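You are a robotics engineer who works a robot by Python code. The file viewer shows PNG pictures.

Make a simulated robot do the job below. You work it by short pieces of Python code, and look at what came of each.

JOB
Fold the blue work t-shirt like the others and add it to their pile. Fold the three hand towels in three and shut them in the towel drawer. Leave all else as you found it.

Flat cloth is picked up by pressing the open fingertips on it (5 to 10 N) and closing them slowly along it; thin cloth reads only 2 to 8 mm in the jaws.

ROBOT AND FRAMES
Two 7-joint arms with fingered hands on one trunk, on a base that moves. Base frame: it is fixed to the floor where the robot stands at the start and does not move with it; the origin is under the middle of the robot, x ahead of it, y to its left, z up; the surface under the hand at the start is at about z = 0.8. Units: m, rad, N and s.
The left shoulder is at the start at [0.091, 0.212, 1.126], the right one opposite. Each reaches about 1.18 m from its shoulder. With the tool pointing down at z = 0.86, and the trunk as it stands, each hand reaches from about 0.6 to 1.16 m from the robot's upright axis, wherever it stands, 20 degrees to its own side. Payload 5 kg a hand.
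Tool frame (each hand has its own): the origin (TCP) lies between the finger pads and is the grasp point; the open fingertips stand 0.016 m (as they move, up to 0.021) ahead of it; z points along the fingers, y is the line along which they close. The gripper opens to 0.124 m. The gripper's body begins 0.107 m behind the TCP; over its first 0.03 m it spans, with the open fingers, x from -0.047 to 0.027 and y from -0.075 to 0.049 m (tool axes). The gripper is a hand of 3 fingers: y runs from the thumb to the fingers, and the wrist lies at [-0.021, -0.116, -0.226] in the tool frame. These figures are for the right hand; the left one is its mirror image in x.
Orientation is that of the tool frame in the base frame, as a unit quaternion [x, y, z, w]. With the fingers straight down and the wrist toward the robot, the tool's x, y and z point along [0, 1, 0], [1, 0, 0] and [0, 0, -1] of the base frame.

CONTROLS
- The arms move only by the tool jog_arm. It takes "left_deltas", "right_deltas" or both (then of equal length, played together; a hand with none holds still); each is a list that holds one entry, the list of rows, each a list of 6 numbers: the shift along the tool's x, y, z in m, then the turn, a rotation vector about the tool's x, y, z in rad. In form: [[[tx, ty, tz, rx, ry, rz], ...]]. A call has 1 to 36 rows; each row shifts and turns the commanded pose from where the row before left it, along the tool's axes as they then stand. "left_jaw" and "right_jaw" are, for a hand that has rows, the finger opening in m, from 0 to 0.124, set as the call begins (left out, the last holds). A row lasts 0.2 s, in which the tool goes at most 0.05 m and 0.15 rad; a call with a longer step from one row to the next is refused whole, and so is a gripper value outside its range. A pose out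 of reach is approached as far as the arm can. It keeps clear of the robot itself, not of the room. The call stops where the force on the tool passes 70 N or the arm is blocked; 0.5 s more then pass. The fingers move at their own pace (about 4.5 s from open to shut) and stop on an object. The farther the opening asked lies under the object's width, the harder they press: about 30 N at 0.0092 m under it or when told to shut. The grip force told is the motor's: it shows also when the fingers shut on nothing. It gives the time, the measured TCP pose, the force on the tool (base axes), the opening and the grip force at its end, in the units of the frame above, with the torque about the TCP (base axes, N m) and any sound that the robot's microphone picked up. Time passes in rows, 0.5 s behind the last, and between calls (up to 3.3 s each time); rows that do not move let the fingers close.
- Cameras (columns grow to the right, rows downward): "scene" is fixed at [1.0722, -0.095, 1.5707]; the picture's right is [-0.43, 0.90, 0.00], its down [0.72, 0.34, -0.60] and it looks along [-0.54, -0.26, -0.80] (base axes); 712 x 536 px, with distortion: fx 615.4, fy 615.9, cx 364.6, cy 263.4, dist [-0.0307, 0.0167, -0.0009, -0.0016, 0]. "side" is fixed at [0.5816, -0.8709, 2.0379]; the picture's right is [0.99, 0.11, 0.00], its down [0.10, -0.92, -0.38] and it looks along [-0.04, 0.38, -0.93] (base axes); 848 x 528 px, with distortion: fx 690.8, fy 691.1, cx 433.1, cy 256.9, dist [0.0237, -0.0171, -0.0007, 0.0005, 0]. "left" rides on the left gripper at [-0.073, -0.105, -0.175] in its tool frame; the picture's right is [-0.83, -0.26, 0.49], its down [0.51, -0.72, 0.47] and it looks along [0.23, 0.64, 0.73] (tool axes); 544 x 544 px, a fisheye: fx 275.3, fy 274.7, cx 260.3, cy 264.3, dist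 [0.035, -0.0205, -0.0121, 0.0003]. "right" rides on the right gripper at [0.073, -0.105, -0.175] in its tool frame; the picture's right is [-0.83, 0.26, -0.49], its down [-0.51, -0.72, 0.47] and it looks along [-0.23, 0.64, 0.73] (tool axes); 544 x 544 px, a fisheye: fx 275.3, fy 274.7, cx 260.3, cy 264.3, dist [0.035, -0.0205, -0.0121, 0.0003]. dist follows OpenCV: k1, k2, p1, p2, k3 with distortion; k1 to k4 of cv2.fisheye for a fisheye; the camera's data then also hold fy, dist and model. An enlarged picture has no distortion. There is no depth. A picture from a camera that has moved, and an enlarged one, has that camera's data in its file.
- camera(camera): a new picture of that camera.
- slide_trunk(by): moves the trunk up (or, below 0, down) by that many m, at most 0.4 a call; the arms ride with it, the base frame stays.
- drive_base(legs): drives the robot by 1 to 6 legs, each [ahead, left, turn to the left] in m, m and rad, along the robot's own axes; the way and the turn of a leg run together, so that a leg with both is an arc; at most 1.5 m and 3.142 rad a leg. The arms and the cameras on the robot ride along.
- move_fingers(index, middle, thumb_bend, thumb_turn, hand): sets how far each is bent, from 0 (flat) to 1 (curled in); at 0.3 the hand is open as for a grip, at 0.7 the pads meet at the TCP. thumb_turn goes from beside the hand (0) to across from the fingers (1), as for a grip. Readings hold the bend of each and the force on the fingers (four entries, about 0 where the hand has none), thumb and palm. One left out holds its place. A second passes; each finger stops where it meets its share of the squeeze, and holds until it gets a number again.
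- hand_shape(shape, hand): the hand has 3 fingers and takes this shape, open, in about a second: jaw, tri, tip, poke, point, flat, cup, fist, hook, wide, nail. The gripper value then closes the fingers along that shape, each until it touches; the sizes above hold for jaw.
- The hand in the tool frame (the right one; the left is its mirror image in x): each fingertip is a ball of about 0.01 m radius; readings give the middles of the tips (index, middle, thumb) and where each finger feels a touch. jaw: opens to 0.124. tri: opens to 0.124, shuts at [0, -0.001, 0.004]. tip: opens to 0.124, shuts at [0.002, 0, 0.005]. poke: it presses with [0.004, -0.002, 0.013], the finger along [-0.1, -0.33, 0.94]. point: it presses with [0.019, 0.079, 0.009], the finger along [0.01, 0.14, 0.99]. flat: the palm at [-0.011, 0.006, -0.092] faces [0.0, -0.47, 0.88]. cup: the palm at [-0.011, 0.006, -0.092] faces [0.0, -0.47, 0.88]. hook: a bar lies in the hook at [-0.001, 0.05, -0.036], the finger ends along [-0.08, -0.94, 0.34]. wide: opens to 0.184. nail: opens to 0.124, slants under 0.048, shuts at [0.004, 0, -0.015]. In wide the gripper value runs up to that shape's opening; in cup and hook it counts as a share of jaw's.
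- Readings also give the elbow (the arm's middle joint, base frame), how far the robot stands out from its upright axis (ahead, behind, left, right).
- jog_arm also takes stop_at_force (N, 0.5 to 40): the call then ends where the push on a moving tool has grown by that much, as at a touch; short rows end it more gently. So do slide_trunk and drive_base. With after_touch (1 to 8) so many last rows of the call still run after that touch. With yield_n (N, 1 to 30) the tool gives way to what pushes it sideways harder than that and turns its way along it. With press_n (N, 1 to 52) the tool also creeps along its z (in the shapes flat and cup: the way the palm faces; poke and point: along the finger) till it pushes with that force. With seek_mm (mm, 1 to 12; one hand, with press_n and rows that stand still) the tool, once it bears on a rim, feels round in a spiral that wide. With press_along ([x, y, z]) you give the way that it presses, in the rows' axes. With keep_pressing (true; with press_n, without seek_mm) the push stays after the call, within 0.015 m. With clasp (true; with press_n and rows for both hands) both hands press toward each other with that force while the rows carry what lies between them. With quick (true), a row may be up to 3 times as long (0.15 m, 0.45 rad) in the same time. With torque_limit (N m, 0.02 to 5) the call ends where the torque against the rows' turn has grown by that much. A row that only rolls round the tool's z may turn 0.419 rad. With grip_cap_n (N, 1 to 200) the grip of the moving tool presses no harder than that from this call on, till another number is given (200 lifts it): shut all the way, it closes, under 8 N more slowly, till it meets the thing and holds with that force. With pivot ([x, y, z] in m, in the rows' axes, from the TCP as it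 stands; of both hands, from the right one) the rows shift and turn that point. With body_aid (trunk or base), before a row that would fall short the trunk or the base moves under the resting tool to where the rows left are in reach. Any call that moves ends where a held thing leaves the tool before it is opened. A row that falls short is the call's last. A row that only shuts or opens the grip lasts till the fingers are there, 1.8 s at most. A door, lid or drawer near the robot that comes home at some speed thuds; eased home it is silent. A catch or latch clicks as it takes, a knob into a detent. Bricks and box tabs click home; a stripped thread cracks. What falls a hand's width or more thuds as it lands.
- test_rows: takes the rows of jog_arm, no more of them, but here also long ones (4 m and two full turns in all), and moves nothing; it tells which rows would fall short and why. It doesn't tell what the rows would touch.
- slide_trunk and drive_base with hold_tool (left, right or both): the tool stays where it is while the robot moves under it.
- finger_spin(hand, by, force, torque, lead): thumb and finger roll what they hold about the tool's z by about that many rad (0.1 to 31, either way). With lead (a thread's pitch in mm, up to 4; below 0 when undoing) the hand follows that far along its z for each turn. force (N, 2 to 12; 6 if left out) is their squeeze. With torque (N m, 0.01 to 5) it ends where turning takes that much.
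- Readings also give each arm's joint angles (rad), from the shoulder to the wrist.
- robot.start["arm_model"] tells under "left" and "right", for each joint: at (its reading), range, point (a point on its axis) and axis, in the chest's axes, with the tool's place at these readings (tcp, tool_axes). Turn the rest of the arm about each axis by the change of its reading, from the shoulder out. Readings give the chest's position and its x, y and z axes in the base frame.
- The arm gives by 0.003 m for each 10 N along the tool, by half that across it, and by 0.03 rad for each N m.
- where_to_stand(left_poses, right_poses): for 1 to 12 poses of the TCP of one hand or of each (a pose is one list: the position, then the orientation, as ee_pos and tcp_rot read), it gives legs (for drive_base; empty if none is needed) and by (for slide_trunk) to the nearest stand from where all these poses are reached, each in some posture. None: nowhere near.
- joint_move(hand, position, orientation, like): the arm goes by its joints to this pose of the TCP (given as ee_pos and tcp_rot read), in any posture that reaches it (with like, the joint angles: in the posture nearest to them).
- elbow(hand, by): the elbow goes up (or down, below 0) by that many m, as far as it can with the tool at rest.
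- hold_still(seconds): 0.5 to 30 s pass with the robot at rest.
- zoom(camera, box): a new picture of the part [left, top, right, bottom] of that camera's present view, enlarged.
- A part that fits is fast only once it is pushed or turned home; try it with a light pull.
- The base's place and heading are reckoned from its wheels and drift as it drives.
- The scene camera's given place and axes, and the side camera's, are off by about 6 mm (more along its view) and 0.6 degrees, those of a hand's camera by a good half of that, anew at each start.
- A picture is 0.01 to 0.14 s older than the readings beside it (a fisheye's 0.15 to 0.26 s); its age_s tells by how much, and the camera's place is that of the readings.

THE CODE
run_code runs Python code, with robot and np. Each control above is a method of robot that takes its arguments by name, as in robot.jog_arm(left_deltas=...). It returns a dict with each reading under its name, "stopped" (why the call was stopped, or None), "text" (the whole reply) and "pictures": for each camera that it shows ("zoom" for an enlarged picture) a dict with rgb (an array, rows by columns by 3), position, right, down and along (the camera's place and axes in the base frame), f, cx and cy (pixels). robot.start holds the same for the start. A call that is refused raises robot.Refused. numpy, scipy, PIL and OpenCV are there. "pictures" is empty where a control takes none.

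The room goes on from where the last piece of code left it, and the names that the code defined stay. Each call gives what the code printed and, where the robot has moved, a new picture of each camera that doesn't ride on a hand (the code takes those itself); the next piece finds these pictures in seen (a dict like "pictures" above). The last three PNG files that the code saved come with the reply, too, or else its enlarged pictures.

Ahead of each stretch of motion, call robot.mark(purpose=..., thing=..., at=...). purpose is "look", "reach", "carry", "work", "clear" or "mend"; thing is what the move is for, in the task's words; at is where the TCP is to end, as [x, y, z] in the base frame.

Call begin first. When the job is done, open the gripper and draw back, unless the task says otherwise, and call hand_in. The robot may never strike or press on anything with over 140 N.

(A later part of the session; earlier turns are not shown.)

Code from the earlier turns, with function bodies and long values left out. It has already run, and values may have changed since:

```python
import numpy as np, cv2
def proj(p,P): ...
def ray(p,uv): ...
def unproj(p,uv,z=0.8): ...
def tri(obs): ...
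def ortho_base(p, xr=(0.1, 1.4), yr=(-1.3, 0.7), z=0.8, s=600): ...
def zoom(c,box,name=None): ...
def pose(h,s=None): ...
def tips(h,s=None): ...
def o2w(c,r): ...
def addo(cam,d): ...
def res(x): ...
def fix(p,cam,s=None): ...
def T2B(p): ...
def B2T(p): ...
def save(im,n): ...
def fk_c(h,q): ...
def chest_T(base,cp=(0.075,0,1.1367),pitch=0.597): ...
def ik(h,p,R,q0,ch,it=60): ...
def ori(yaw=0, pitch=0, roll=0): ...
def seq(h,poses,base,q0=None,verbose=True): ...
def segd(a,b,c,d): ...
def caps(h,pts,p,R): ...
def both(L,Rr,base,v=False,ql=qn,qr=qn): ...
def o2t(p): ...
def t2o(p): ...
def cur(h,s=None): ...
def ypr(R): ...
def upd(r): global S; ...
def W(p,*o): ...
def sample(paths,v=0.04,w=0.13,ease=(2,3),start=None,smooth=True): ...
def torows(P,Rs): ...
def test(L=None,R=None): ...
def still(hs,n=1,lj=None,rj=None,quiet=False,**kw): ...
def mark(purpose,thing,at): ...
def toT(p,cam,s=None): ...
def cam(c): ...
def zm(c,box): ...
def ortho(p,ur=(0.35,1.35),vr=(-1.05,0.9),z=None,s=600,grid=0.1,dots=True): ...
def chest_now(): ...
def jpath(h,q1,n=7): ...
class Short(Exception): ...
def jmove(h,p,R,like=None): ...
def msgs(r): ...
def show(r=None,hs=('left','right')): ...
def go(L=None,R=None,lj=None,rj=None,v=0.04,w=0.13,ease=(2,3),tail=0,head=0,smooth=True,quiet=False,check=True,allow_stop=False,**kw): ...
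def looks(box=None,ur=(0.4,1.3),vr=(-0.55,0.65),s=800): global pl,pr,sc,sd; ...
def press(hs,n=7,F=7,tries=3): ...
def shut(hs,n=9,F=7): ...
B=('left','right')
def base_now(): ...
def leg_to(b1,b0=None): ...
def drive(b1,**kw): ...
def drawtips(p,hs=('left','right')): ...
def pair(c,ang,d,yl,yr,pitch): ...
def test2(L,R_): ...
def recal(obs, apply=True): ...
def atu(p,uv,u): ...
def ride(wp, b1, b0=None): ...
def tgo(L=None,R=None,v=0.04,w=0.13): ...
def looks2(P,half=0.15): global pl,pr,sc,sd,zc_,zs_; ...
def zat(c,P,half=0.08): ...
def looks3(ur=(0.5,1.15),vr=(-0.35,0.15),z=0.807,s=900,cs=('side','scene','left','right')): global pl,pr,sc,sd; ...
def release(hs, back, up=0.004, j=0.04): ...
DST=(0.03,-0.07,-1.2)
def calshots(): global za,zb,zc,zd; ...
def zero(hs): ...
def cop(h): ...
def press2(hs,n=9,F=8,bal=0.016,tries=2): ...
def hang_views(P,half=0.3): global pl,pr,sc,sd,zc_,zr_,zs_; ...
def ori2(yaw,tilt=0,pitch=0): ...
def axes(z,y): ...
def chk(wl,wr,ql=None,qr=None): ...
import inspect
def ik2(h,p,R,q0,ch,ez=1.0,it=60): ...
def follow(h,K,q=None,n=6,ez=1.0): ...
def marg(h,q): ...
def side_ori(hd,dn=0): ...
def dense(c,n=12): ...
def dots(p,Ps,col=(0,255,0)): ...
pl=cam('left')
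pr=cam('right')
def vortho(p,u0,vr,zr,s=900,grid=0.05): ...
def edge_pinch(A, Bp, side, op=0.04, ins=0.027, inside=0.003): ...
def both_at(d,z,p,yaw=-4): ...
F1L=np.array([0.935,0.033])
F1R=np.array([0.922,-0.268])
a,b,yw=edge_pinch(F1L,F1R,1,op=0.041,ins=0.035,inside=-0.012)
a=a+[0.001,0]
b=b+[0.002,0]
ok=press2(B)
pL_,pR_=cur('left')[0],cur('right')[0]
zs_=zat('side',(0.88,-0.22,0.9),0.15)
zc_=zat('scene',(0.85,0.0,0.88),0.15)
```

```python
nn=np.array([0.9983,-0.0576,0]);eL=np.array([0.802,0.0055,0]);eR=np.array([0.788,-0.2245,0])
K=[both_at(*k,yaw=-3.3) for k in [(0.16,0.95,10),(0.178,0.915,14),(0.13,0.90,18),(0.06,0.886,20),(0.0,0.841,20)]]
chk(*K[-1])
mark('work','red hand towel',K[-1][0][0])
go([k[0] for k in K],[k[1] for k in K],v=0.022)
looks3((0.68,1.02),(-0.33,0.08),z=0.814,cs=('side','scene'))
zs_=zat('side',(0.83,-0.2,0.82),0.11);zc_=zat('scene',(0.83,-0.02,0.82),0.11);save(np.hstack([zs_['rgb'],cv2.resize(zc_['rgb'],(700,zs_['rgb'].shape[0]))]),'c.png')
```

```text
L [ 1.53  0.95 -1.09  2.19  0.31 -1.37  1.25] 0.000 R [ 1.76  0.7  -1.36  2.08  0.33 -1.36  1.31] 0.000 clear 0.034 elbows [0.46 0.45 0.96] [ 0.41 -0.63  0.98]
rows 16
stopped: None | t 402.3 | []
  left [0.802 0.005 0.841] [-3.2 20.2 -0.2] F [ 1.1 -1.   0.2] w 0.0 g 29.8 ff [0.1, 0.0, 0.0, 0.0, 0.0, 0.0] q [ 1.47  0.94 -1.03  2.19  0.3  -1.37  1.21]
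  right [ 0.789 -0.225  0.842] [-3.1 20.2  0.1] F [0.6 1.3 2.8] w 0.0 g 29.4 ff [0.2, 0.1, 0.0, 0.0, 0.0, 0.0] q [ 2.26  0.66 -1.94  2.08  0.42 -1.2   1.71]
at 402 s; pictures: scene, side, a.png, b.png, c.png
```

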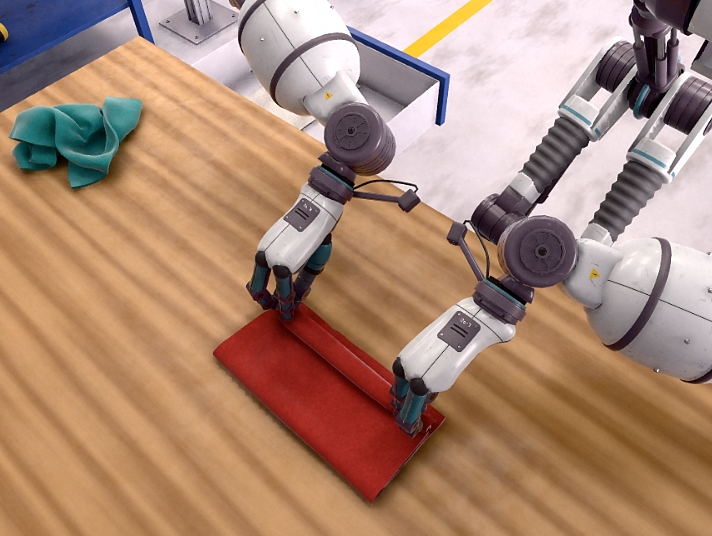

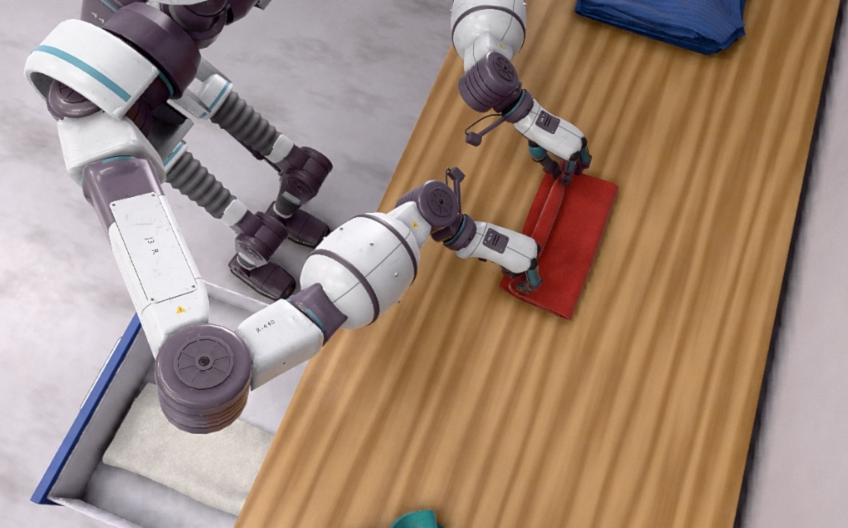

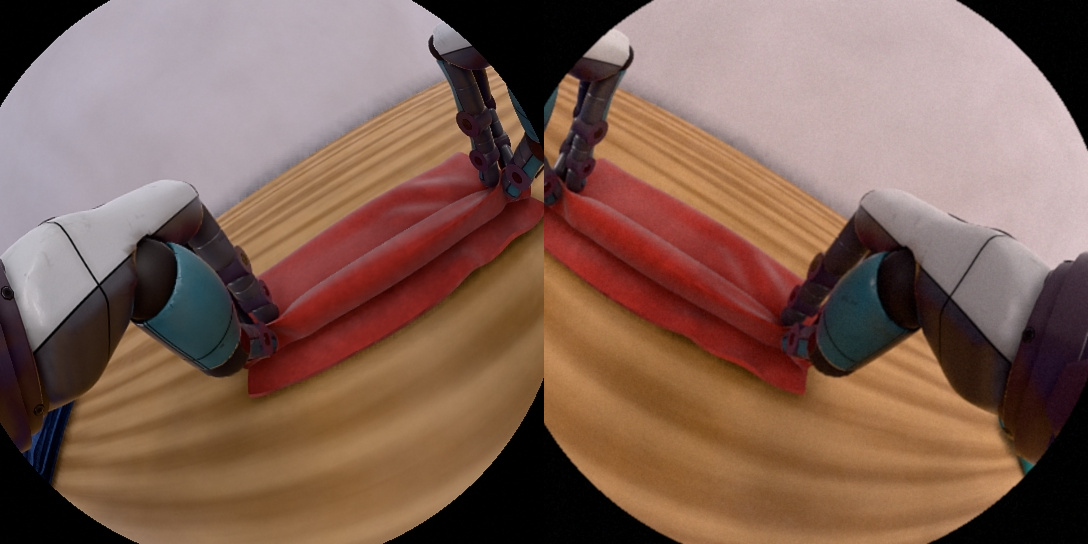

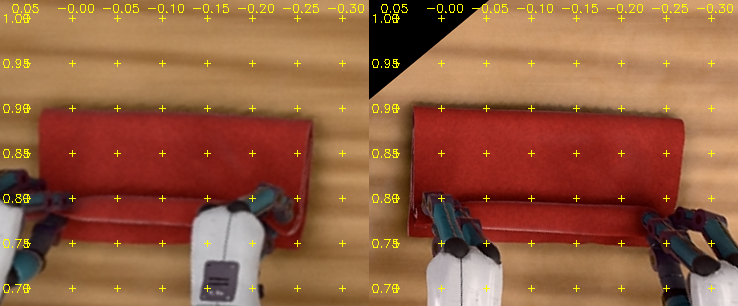

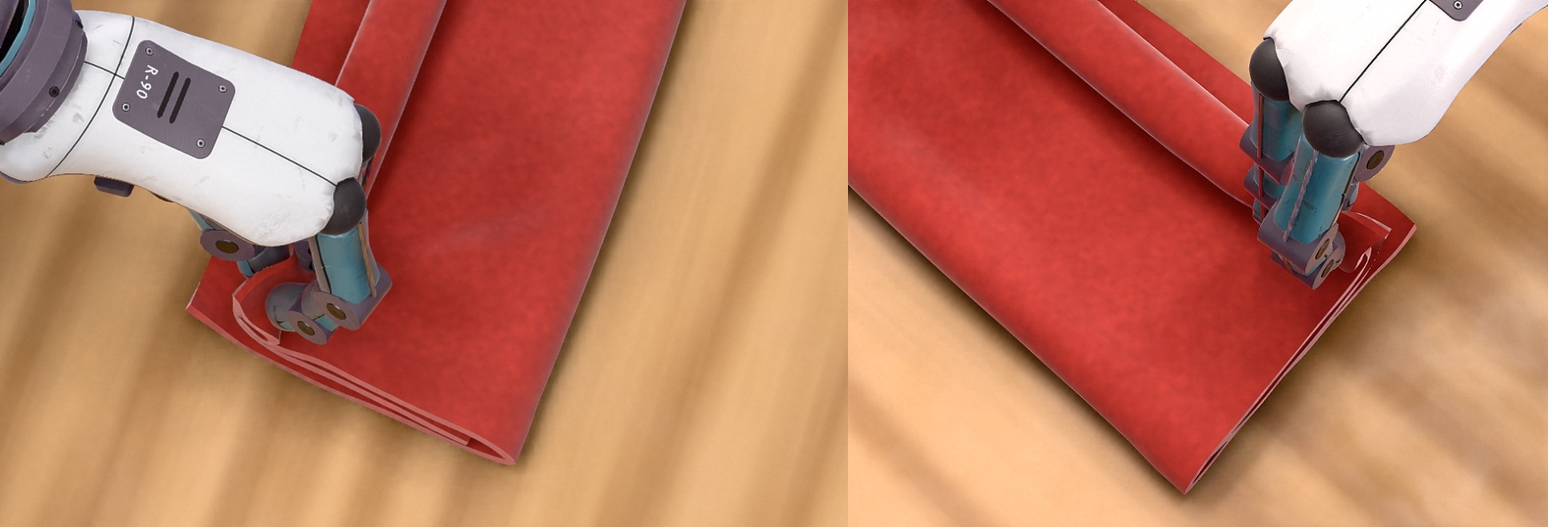

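```python
mark('clear','red hand towel',cur('left')[0]+[-0.017,0,0.012])
release(B,(-0.017,0.001,0),0.012,0.043)
F2L=np.array([0.907,0.035]);F2R=np.array([0.896,-0.268])
a,b,yw=edge_pinch(F2L,F2R,1,op=0.043,ins=0.04,inside=-0.011);print(a,b,yw)
pL_,pR_=cur('left')[0],cur('right')[0]
mark('reach','red hand towel',(*a,0.824))
go([W(pL_+[0.0,0,0.03],-3,14),W((a[0]-0.045,a[1],0.888),yw,3),W((*a,0.856),yw,-5)],[W(pR_+[0.0,0,0.03],-3,14),W((b[0]-0.045,b[1],0.888),yw,3),W((*b,0.856),yw,-5)],v=0.022)
looks3((0.68,1.02),(-0.33,0.08),z=0.816)
zs_=zat('side',(0.83,-0.2,0.82),0.11);zc_=zat('scene',(0.83,-0.02,0.82),0.11);save(np.hstack([zs_['rgb'],cv2.resize(zc_['rgb'],(700,zs_['rgb'].shape[0]))]),'c.png')
```

```text
[ 0.8846 -0.0042] [ 0.8765 -0.2273] -2.0791317219047643
rows 10
stopped: None | t 407.7 | []
  left [ 0.884 -0.004  0.855] [-2.3 -4.9  0.4] F [ 1.   0.7 -0.2] w 0.0435 g 0.0 ff [0.0, 0.1, 0.0, 0.1, 0.0, 0.1] q [ 1.7   0.74 -0.99  1.75  0.81 -1.54  0.91]
  right [ 0.876 -0.228  0.856] [-2.  -4.9 -0.2] F [0.1 0.6 0.5] w 0.0443 g 0.0 ff [0.0, 0.1, 0.0, 0.1, 0.1, 0.0] q [ 2.35  0.5  -1.89  1.6   1.2  -1.04  1.14]
at 408 s; pictures: scene, side, a.png, b.png, c.png
```

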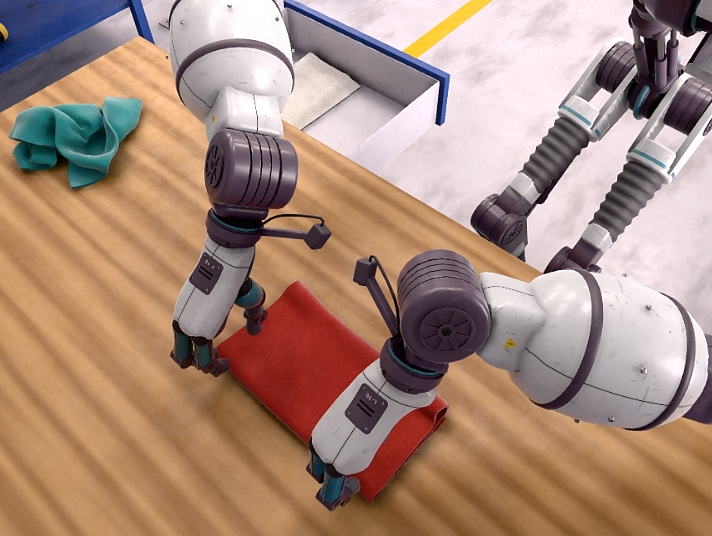

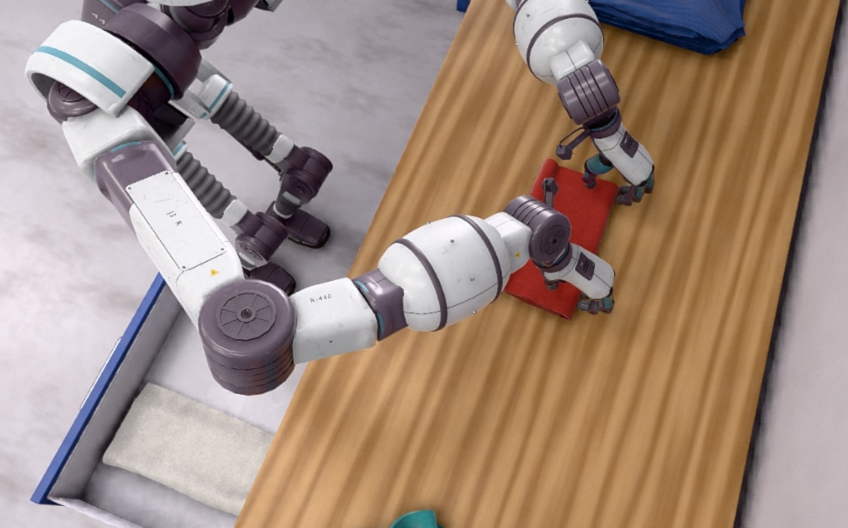

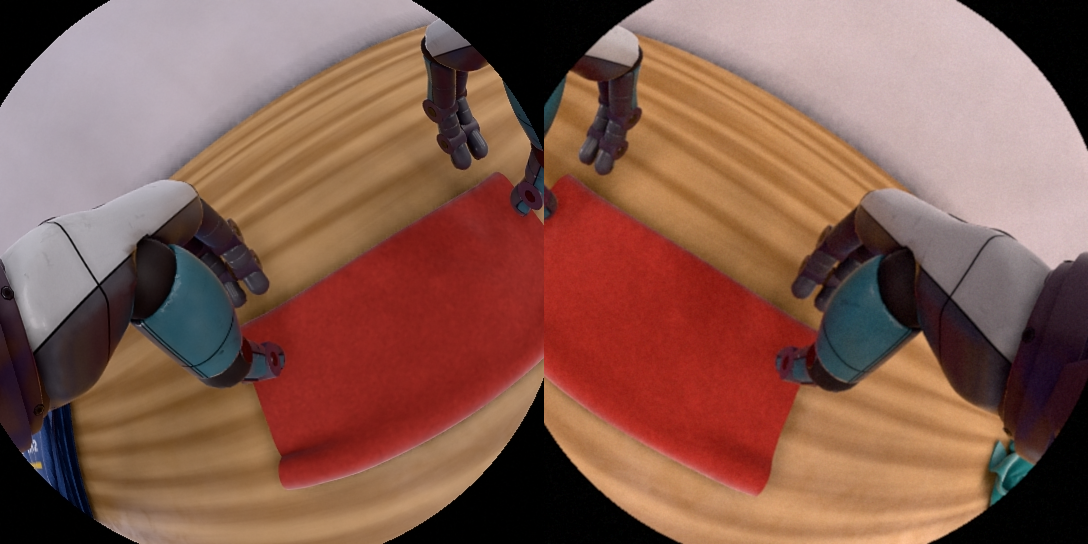

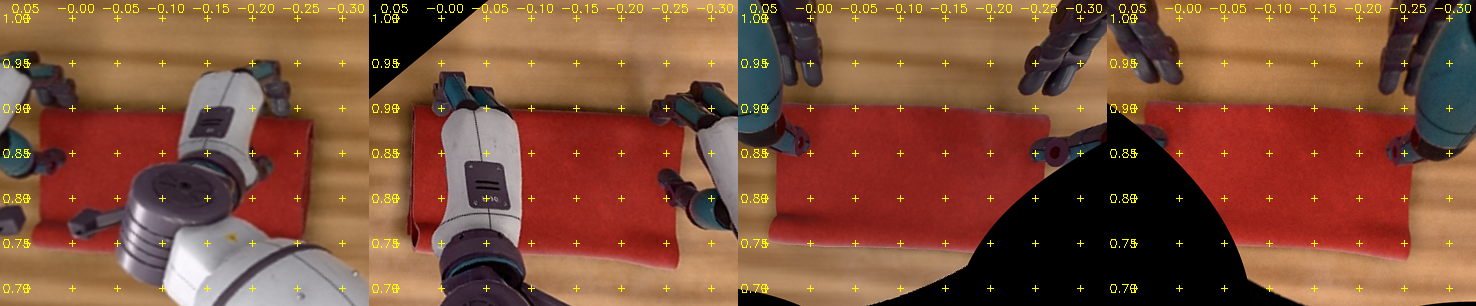

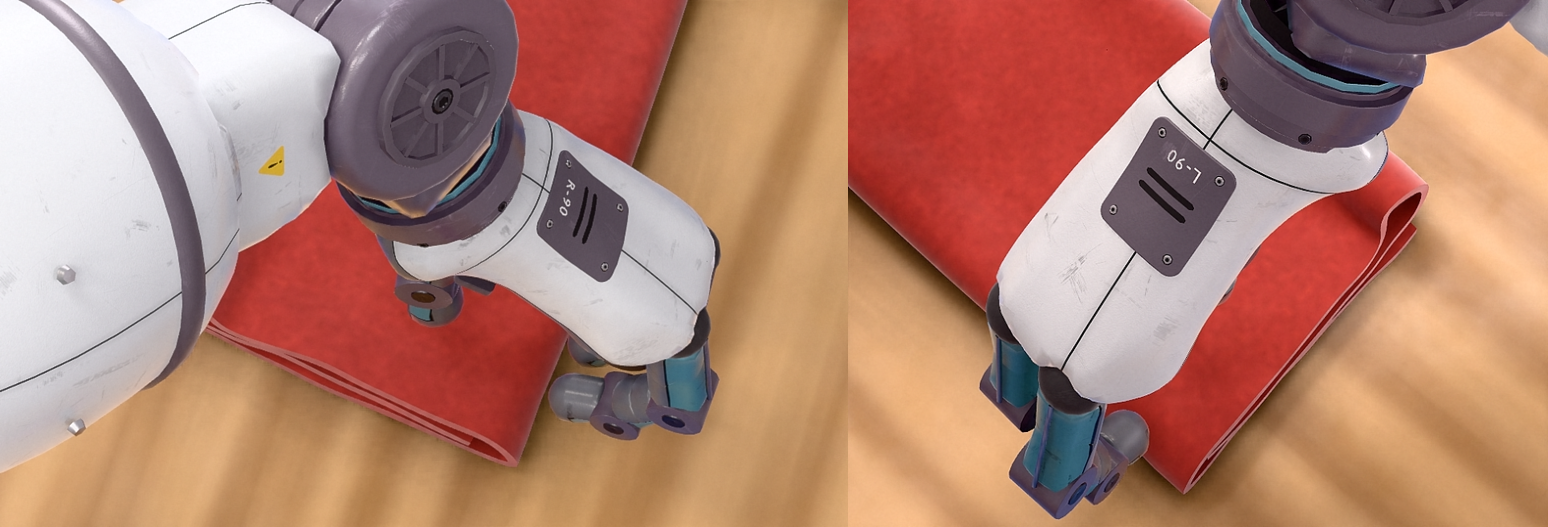

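```python
a=a+[-0.001,0];b=b+[-0.003,0]
go([W((*a,0.831),yw,-4.5)],[W((*b,0.831),yw,-4.5)],v=0.015,tail=2,quiet=True)
ok=press2(B);print(ok)
if ok:
    shut(B)
    pL_,pR_=cur('left')[0],cur('right')[0]
    mark('carry','red hand towel',(0.72,-0.0,1.02))
    go([W(pL_+[-0.008,0,0.05],-2,-3),W((0.82,pL_[1],0.97),-1,0),W((0.72,pL_[1],1.02),0,0)],[W(pR_+[-0.008,0,0.05],-2,-3),W((0.815,pR_[1],0.97),-1,0),W((0.72,pR_[1]+0.001,1.02),0,0)],v=0.03)
looks2((0.72,-0.11,0.95),0.2)
```

```text
stopped: None | t 411.5 | []
  left [ 0.882 -0.005  0.821] [-1.9 -5.1 -0.5] F [2.5 0.4 7.4] w 0.0443 g 0.0 ff [0.0, 0.1, 0.0, 0.1, 0.1, 0.0] q [ 1.65  0.74 -1.01  1.75  0.78 -1.48  0.94]
  right [ 0.873 -0.226  0.822] [-2.  -4.7  0.2] F [1.4 0.3 8. ] w 0.0432 g 0.0 ff [0.1, 0.0, 0.0, 0.1, 0.0, 0.1] q [ 2.29  0.5  -1.9   1.6   1.14 -1.02  1.18]
  centre of pressure (x,y,F) {'left': array([ 0.   , -0.036,  7.862]), 'right': array([-0.007, -0.03 ,  7.676])}
  centre of pressure (x,y,F) {'left': array([-0.006, -0.006,  8.21 ]), 'right': array([ 0.001, -0.003,  6.878])}
True
stopped: None | t 417.1 | []
  left [ 0.882 -0.005  0.822] [-1.7 -6.1 -0.3] F [ 0.  -0.6  6.8] w 0.0 g 30.1 ff [0.0, 0.0, 0.0, 0.1, 0.0, 0.0] q [ 1.66  0.74 -1.    1.73  0.8  -1.5   0.93]
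  right [ 0.872 -0.225  0.822] [-2.  -5.9  0.2] F [-1.8  1.8  8.2] w 0.0 g 29.3 ff [0.0, 0.0, 0.1, 0.1, 0.0, 0.0] q [ 2.29  0.49 -1.89  1.59  1.17 -1.03  1.15]
rows 12
stopped: None | t 419.9 | []
  left [ 0.722 -0.004  1.016] [-0.4 -0.2 -0. ] F [ 0.4 -0.5 -0.4] w 0.0 g 30.2 ff [0.0, 0.0, 0.1, 0.0, 0.0, 0.0] q [ 1.92  0.88 -1.    2.21  1.02 -1.82  1.23]
  right [ 0.722 -0.225  1.016] [-0.1 -0.2  0.1] F [ 0.4  0.9 -0.1] w 0.0 g 30.0 ff [0.0, 0.0, 0.0, 0.1, 0.1, 0.0] q [ 2.58  0.71 -1.79  2.07  1.25 -1.25  1.3 ]
at 421 s; pictures: scene, side, a.png, b.png, c.png
```

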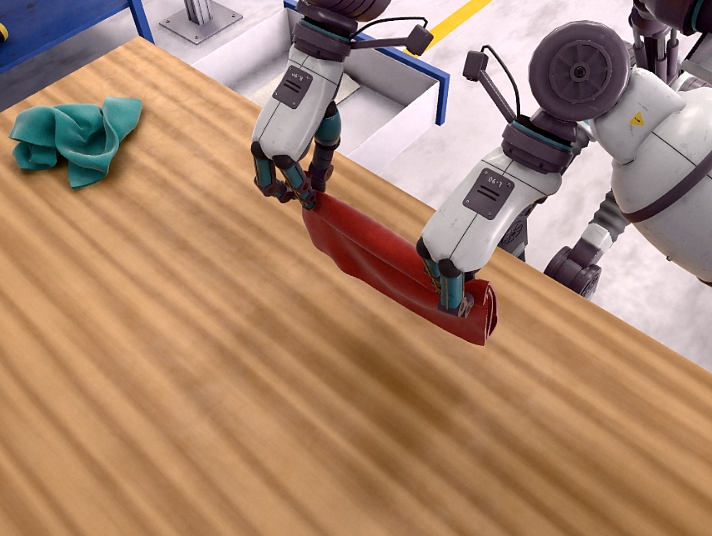

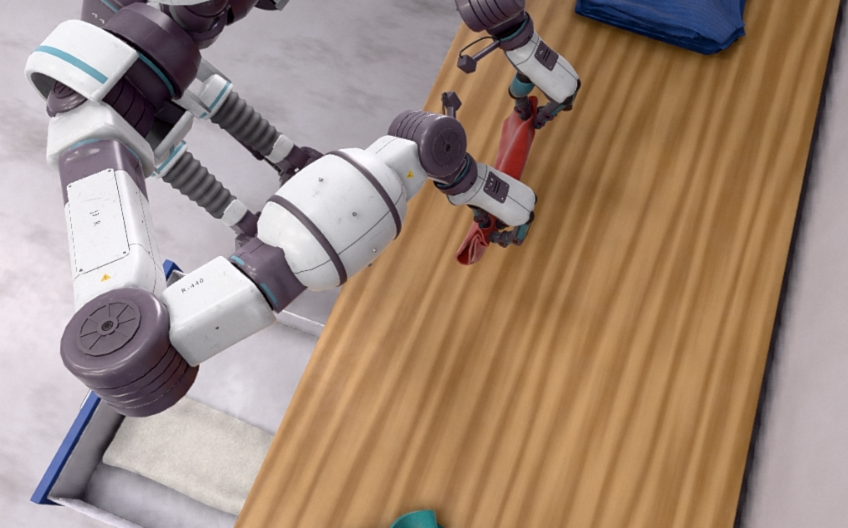

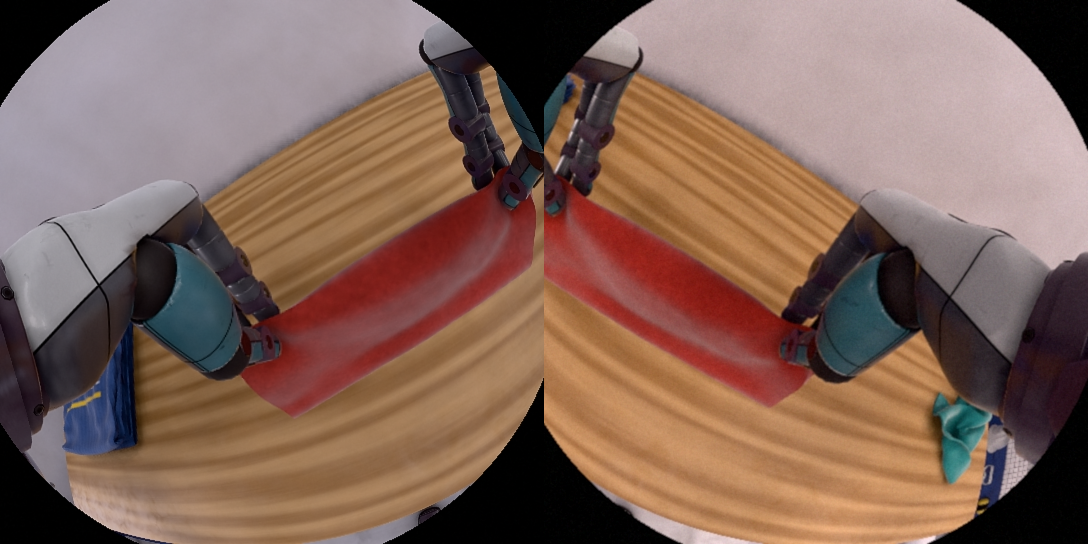

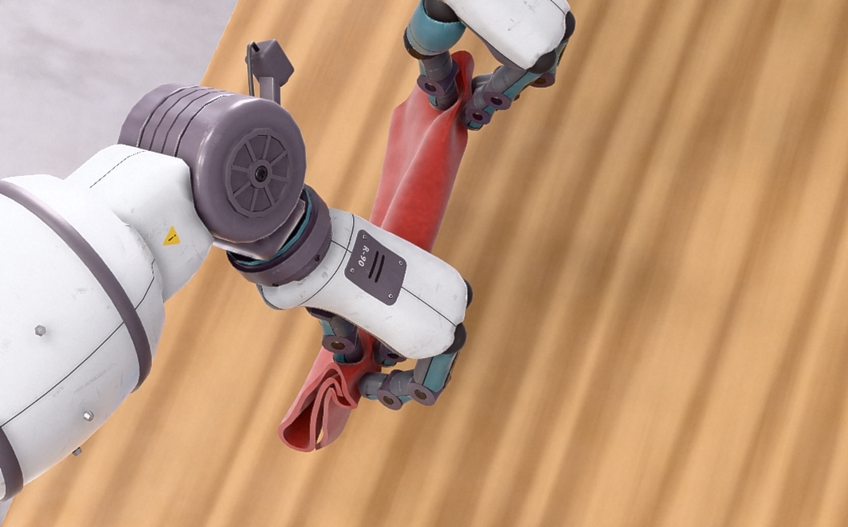

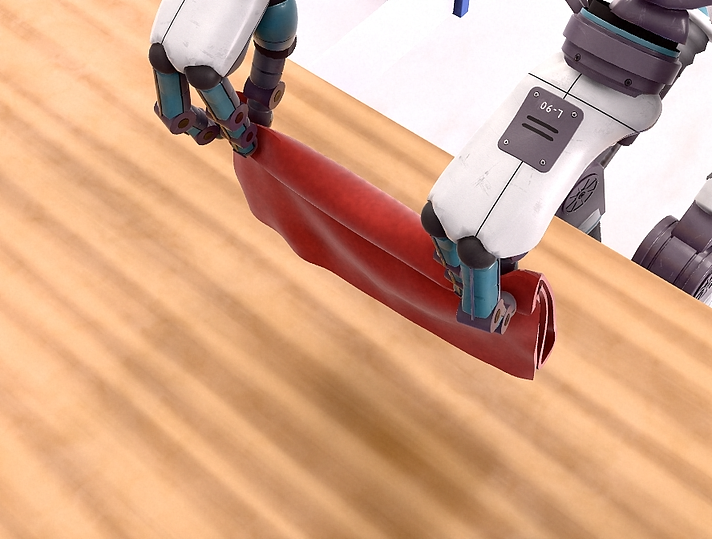

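```python
print('fold1 left',tri([(pl,(295,416)),(zc_,(546,368))]));print('fold1 right',tri([(pr,(227,407)),(zs_,(295,447))]))
print('outer right',tri([(zs_,(322,450)),(zc_,(252,213))]))
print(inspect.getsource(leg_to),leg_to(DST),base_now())
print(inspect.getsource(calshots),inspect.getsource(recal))
```

```text
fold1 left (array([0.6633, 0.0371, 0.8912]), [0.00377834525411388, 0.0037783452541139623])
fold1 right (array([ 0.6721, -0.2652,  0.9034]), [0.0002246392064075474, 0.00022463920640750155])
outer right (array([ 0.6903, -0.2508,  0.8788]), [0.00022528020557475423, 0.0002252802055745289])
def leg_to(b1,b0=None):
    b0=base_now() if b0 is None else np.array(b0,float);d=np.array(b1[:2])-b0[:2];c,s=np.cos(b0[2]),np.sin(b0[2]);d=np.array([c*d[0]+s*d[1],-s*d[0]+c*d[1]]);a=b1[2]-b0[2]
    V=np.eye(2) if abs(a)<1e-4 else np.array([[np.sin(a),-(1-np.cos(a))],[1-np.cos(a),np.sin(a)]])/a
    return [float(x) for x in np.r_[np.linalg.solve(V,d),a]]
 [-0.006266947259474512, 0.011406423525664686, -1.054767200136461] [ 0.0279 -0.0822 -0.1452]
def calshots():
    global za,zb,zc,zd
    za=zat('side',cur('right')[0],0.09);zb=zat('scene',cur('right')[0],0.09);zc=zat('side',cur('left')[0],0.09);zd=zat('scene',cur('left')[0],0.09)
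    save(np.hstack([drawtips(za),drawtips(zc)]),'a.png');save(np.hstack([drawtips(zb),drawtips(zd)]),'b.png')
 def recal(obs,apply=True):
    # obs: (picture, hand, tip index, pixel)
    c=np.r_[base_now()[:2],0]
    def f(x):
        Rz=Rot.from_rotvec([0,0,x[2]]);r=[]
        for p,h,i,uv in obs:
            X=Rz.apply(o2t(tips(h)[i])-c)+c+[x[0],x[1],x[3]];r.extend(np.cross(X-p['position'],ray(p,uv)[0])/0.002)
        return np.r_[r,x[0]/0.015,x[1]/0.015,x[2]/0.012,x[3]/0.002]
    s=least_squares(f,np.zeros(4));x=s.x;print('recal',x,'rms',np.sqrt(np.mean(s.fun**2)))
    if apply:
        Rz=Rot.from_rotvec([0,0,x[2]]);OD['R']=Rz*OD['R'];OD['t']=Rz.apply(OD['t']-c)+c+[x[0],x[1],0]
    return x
at 421 s; pictures: none, as the robot has not moved
```

```python
mark('carry','red hand towel',(0.44,-0.63,1.016))
drive(DST)
calshots()
pl=cam('left');pr=cam('right');sd=cam('side');sc=cam('scene')
save(np.hstack([ortho(p,(0.05,0.55),(-0.92,-0.38),z=0.667,s=750,grid=0.05) for p in (sd,sc,pl,pr)]),'c.png')
```

```text
stopped: None | t 424.4 | []
  left [ 0.447 -0.623  1.016] [-59.7  -0.3   0.2] F [-0.9 -0.5 -0.5] w 0.0 g 29.5 ff [0.0, 0.1, 0.0, 0.1, 0.0, 0.0] q [ 1.92  0.88 -1.    2.21  1.02 -1.82  1.23]
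  right [ 0.257 -0.735  1.016] [-59.6  -0.2   0.1] F [ 1.5  0.9 -0.1] w 0.0 g 30.2 ff [0.0, 0.0, 0.0, 0.0, 0.0, 0.0] q [ 2.58  0.71 -1.79  2.07  1.25 -1.25  1.29]
base [ 0.0337 -0.067  -1.1872]
at 425 s; pictures: scene, side, a.png, b.png, c.png
```

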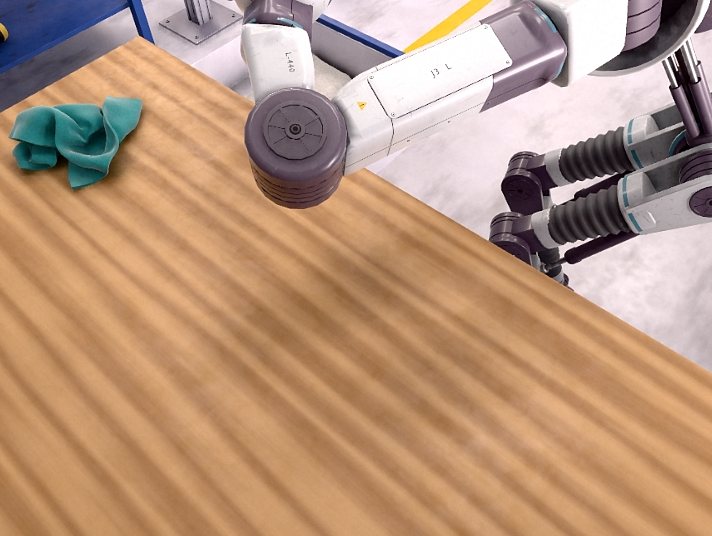

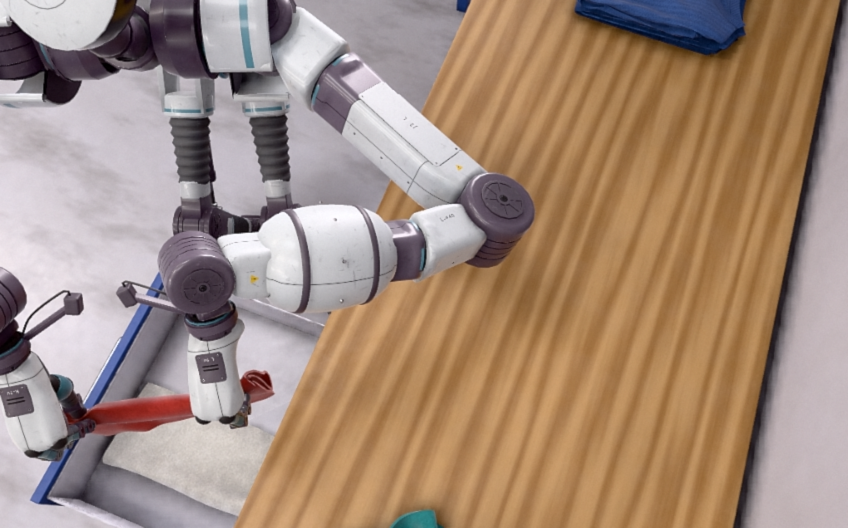

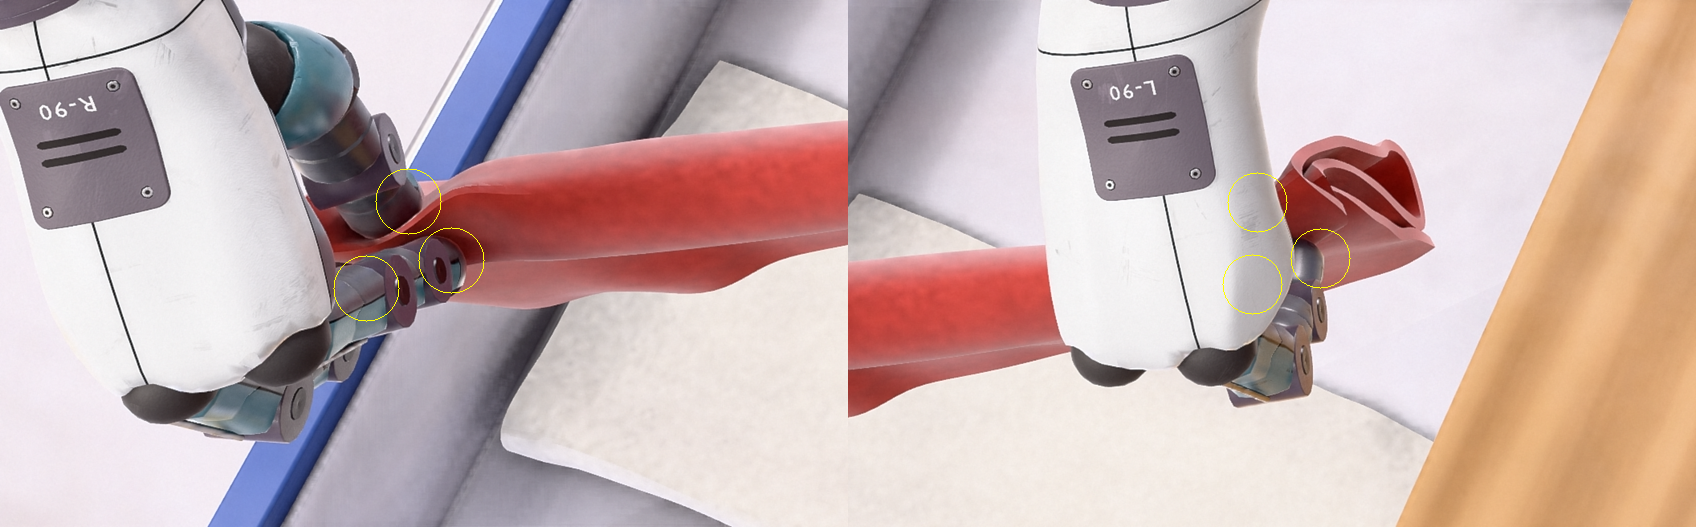

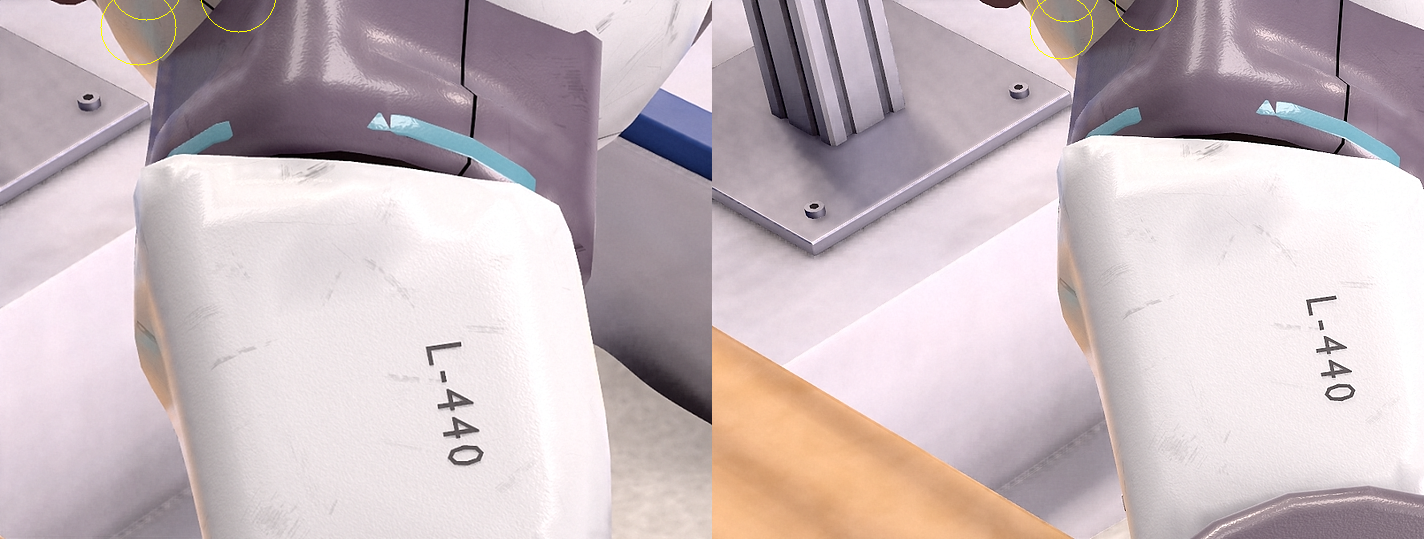

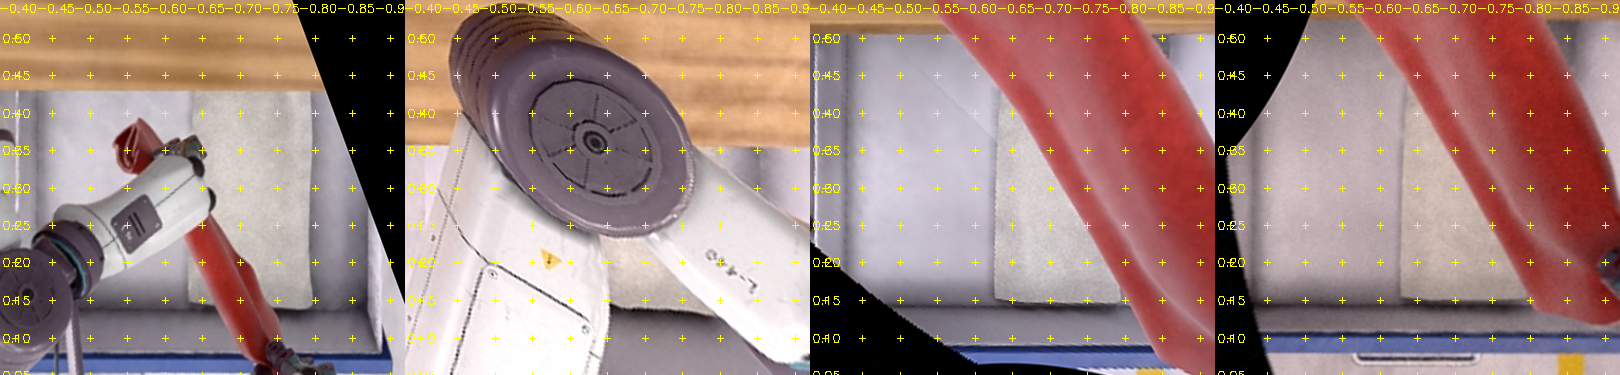

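```python
K=[pair(c,an,0.220,y,y,p) for c,an,y,p in [((0.318,-0.655,0.99),10,-80,0),((0.299,-0.645,0.91),0,-90,0),((0.298,-0.650,0.82),0,-90,0),((0.298,-0.685,0.775),0,-90,-3),((0.298,-0.742,0.733),0,-90,-10),((0.298,-0.768,0.708),0,-90,-14)]]
for k in K[2:]: chk(*k)
mark('carry','red hand towel',K[-1][0][0])
go([k[0] for k in K],[k[1] for k in K],v=0.028)
def dlook(z=0.68):
    global pl,pr,sd,sc,zs_
    pl=cam('left');pr=cam('right');sd=cam('side');sc=cam('scene')
    save(np.hstack([pl['rgb'],pr['rgb']]),'a.png');save(np.hstack([ortho(p,(0.05,0.55),(-0.92,-0.45),z=z,s=900,grid=0.05) for p in (sd,pl,pr)]),'b.png')
    zs_=zat('side',(0.3,-0.71,z),0.17);save(zs_['rgb'],'c.png')
dlook()
```

```text
L [ 1.71  0.95 -1.22  2.16  0.87 -1.23  0.82] 0.000 R [ 2.12  0.69 -1.74  2.33  0.83 -1.74  2.01] 0.000 clear 0.024 elbows [ 0.71 -0.19  1.  ] [-0.24 -0.69  1.1 ]
L [ 1.68  0.86 -1.25  2.02  0.87 -1.21  0.77] 0.000 R [ 1.98  0.73 -1.67  2.22  0.77 -1.67  1.88] 0.000 clear 0.024 elbows [ 0.69 -0.23  0.98] [-0.26 -0.68  1.05]
L [ 1.72  0.71 -1.3   1.78  0.95 -1.23  0.67] 0.000 R [ 1.89  0.75 -1.57  2.02  0.83 -1.54  1.69] 0.000 clear 0.024 elbows [ 0.66 -0.29  0.97] [-0.27 -0.67  1.02]
L [ 1.73  0.64 -1.32  1.64  1.   -1.24  0.61] 0.000 R [ 1.84  0.74 -1.54  1.91  0.88 -1.48  1.6 ] 0.000 clear 0.024 elbows [ 0.64 -0.32  0.96] [-0.27 -0.67  1.01]
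rows 18
stopped: None | t 429.3 | []
  left [ 0.407 -0.769  0.708] [-89.9 -13.8  -0. ] F [-1.9  0.5 -0.8] w 0.0 g 29.5 ff [0.0, 0.0, 0.0, 0.0, 0.0, 0.0] q [ 1.65  0.61 -1.21  1.64  0.95 -1.3   0.57]
  right [ 0.187 -0.768  0.708] [-90.3 -14.1  -0.2] F [ 2.4 -0.2  0.4] w 0.0 g 30.3 ff [0.0, 0.0, 0.0, 0.0, 0.1, 0.0] q [ 2.24  0.67 -2.05  1.91  1.05 -1.21  1.8 ]
at 429 s; pictures: scene, side, a.png, b.png, c.png
```

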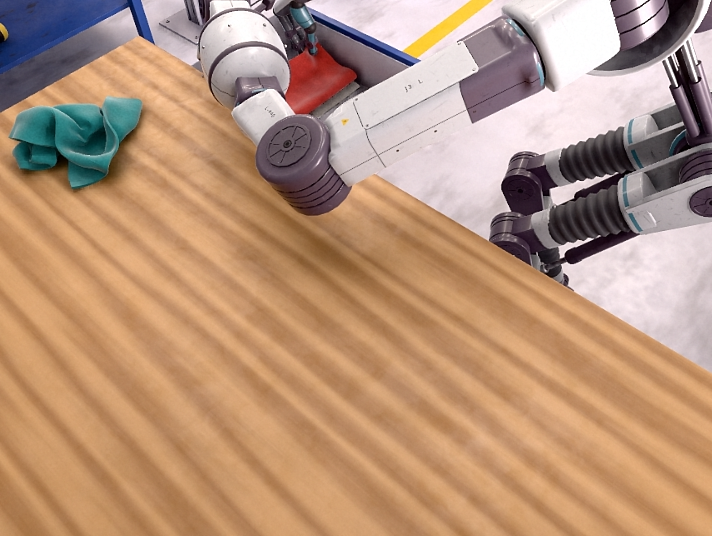

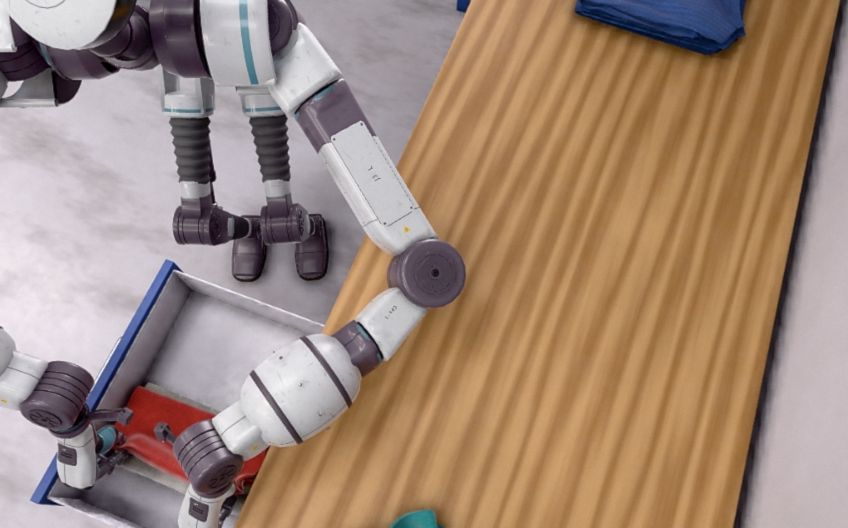

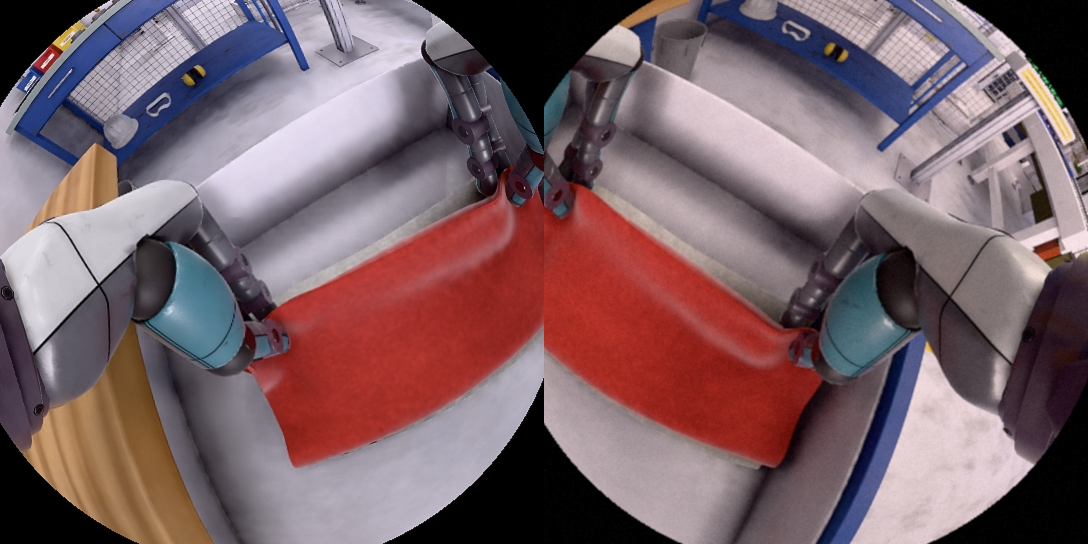

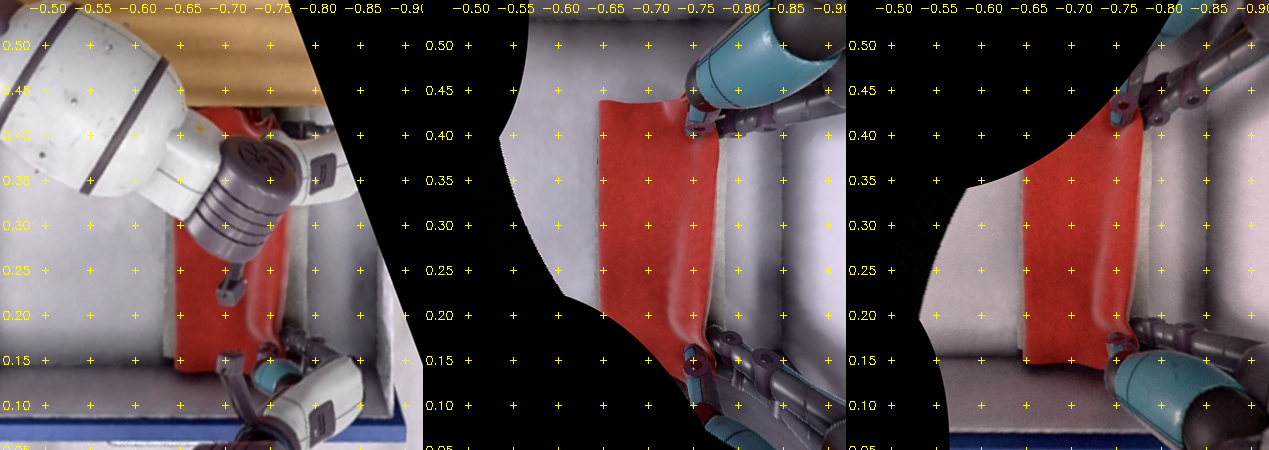

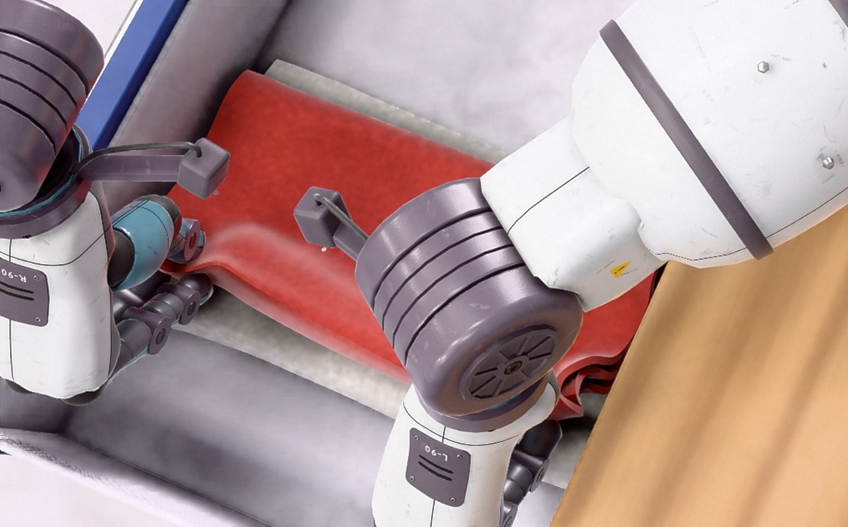

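```python
mark('clear','red hand towel',(0.405,-0.775,0.90))
release(B,(0,-0.008,0),0.010,0.038)
K=[pair((0.297,-0.776,0.78),0,0.22,-90,-90,-12),pair((0.297,-0.76,0.90),0,0.24,-85,-90,-4)]
go([k[0] for k in K],[k[1] for k in K],v=0.035)
dlook()
zg=zat('scene',(0.74,-0.81,0.83),0.2);zgl=zat('left',(0.74,-0.81,0.83),0.2) if False else None
save(zg['rgb'],'c.png')
```

```text
rows 8
stopped: None | t 433.8 | []
  left [ 0.417 -0.76   0.899] [-85.   -4.2   0.1] F [ 0.8  0.1 -0.5] w 0.0397 g 0.1 ff [0.0, 0.1, 0.0, 0.1, 0.0, 0.0] q [ 1.82  0.7  -1.09  1.85  0.99 -1.45  0.72]
  right [ 0.176 -0.76   0.899] [-89.9  -3.7   0. ] F [0.4 0.4 0.1] w 0.0389 g 0.0 ff [0.1, 0.1, 0.1, 0.0, 0.0, 0.1] q [ 2.52  0.74 -1.97  2.12  1.13 -1.41  1.81]
at 434 s; pictures: scene, side, a.png, b.png, c.png
```

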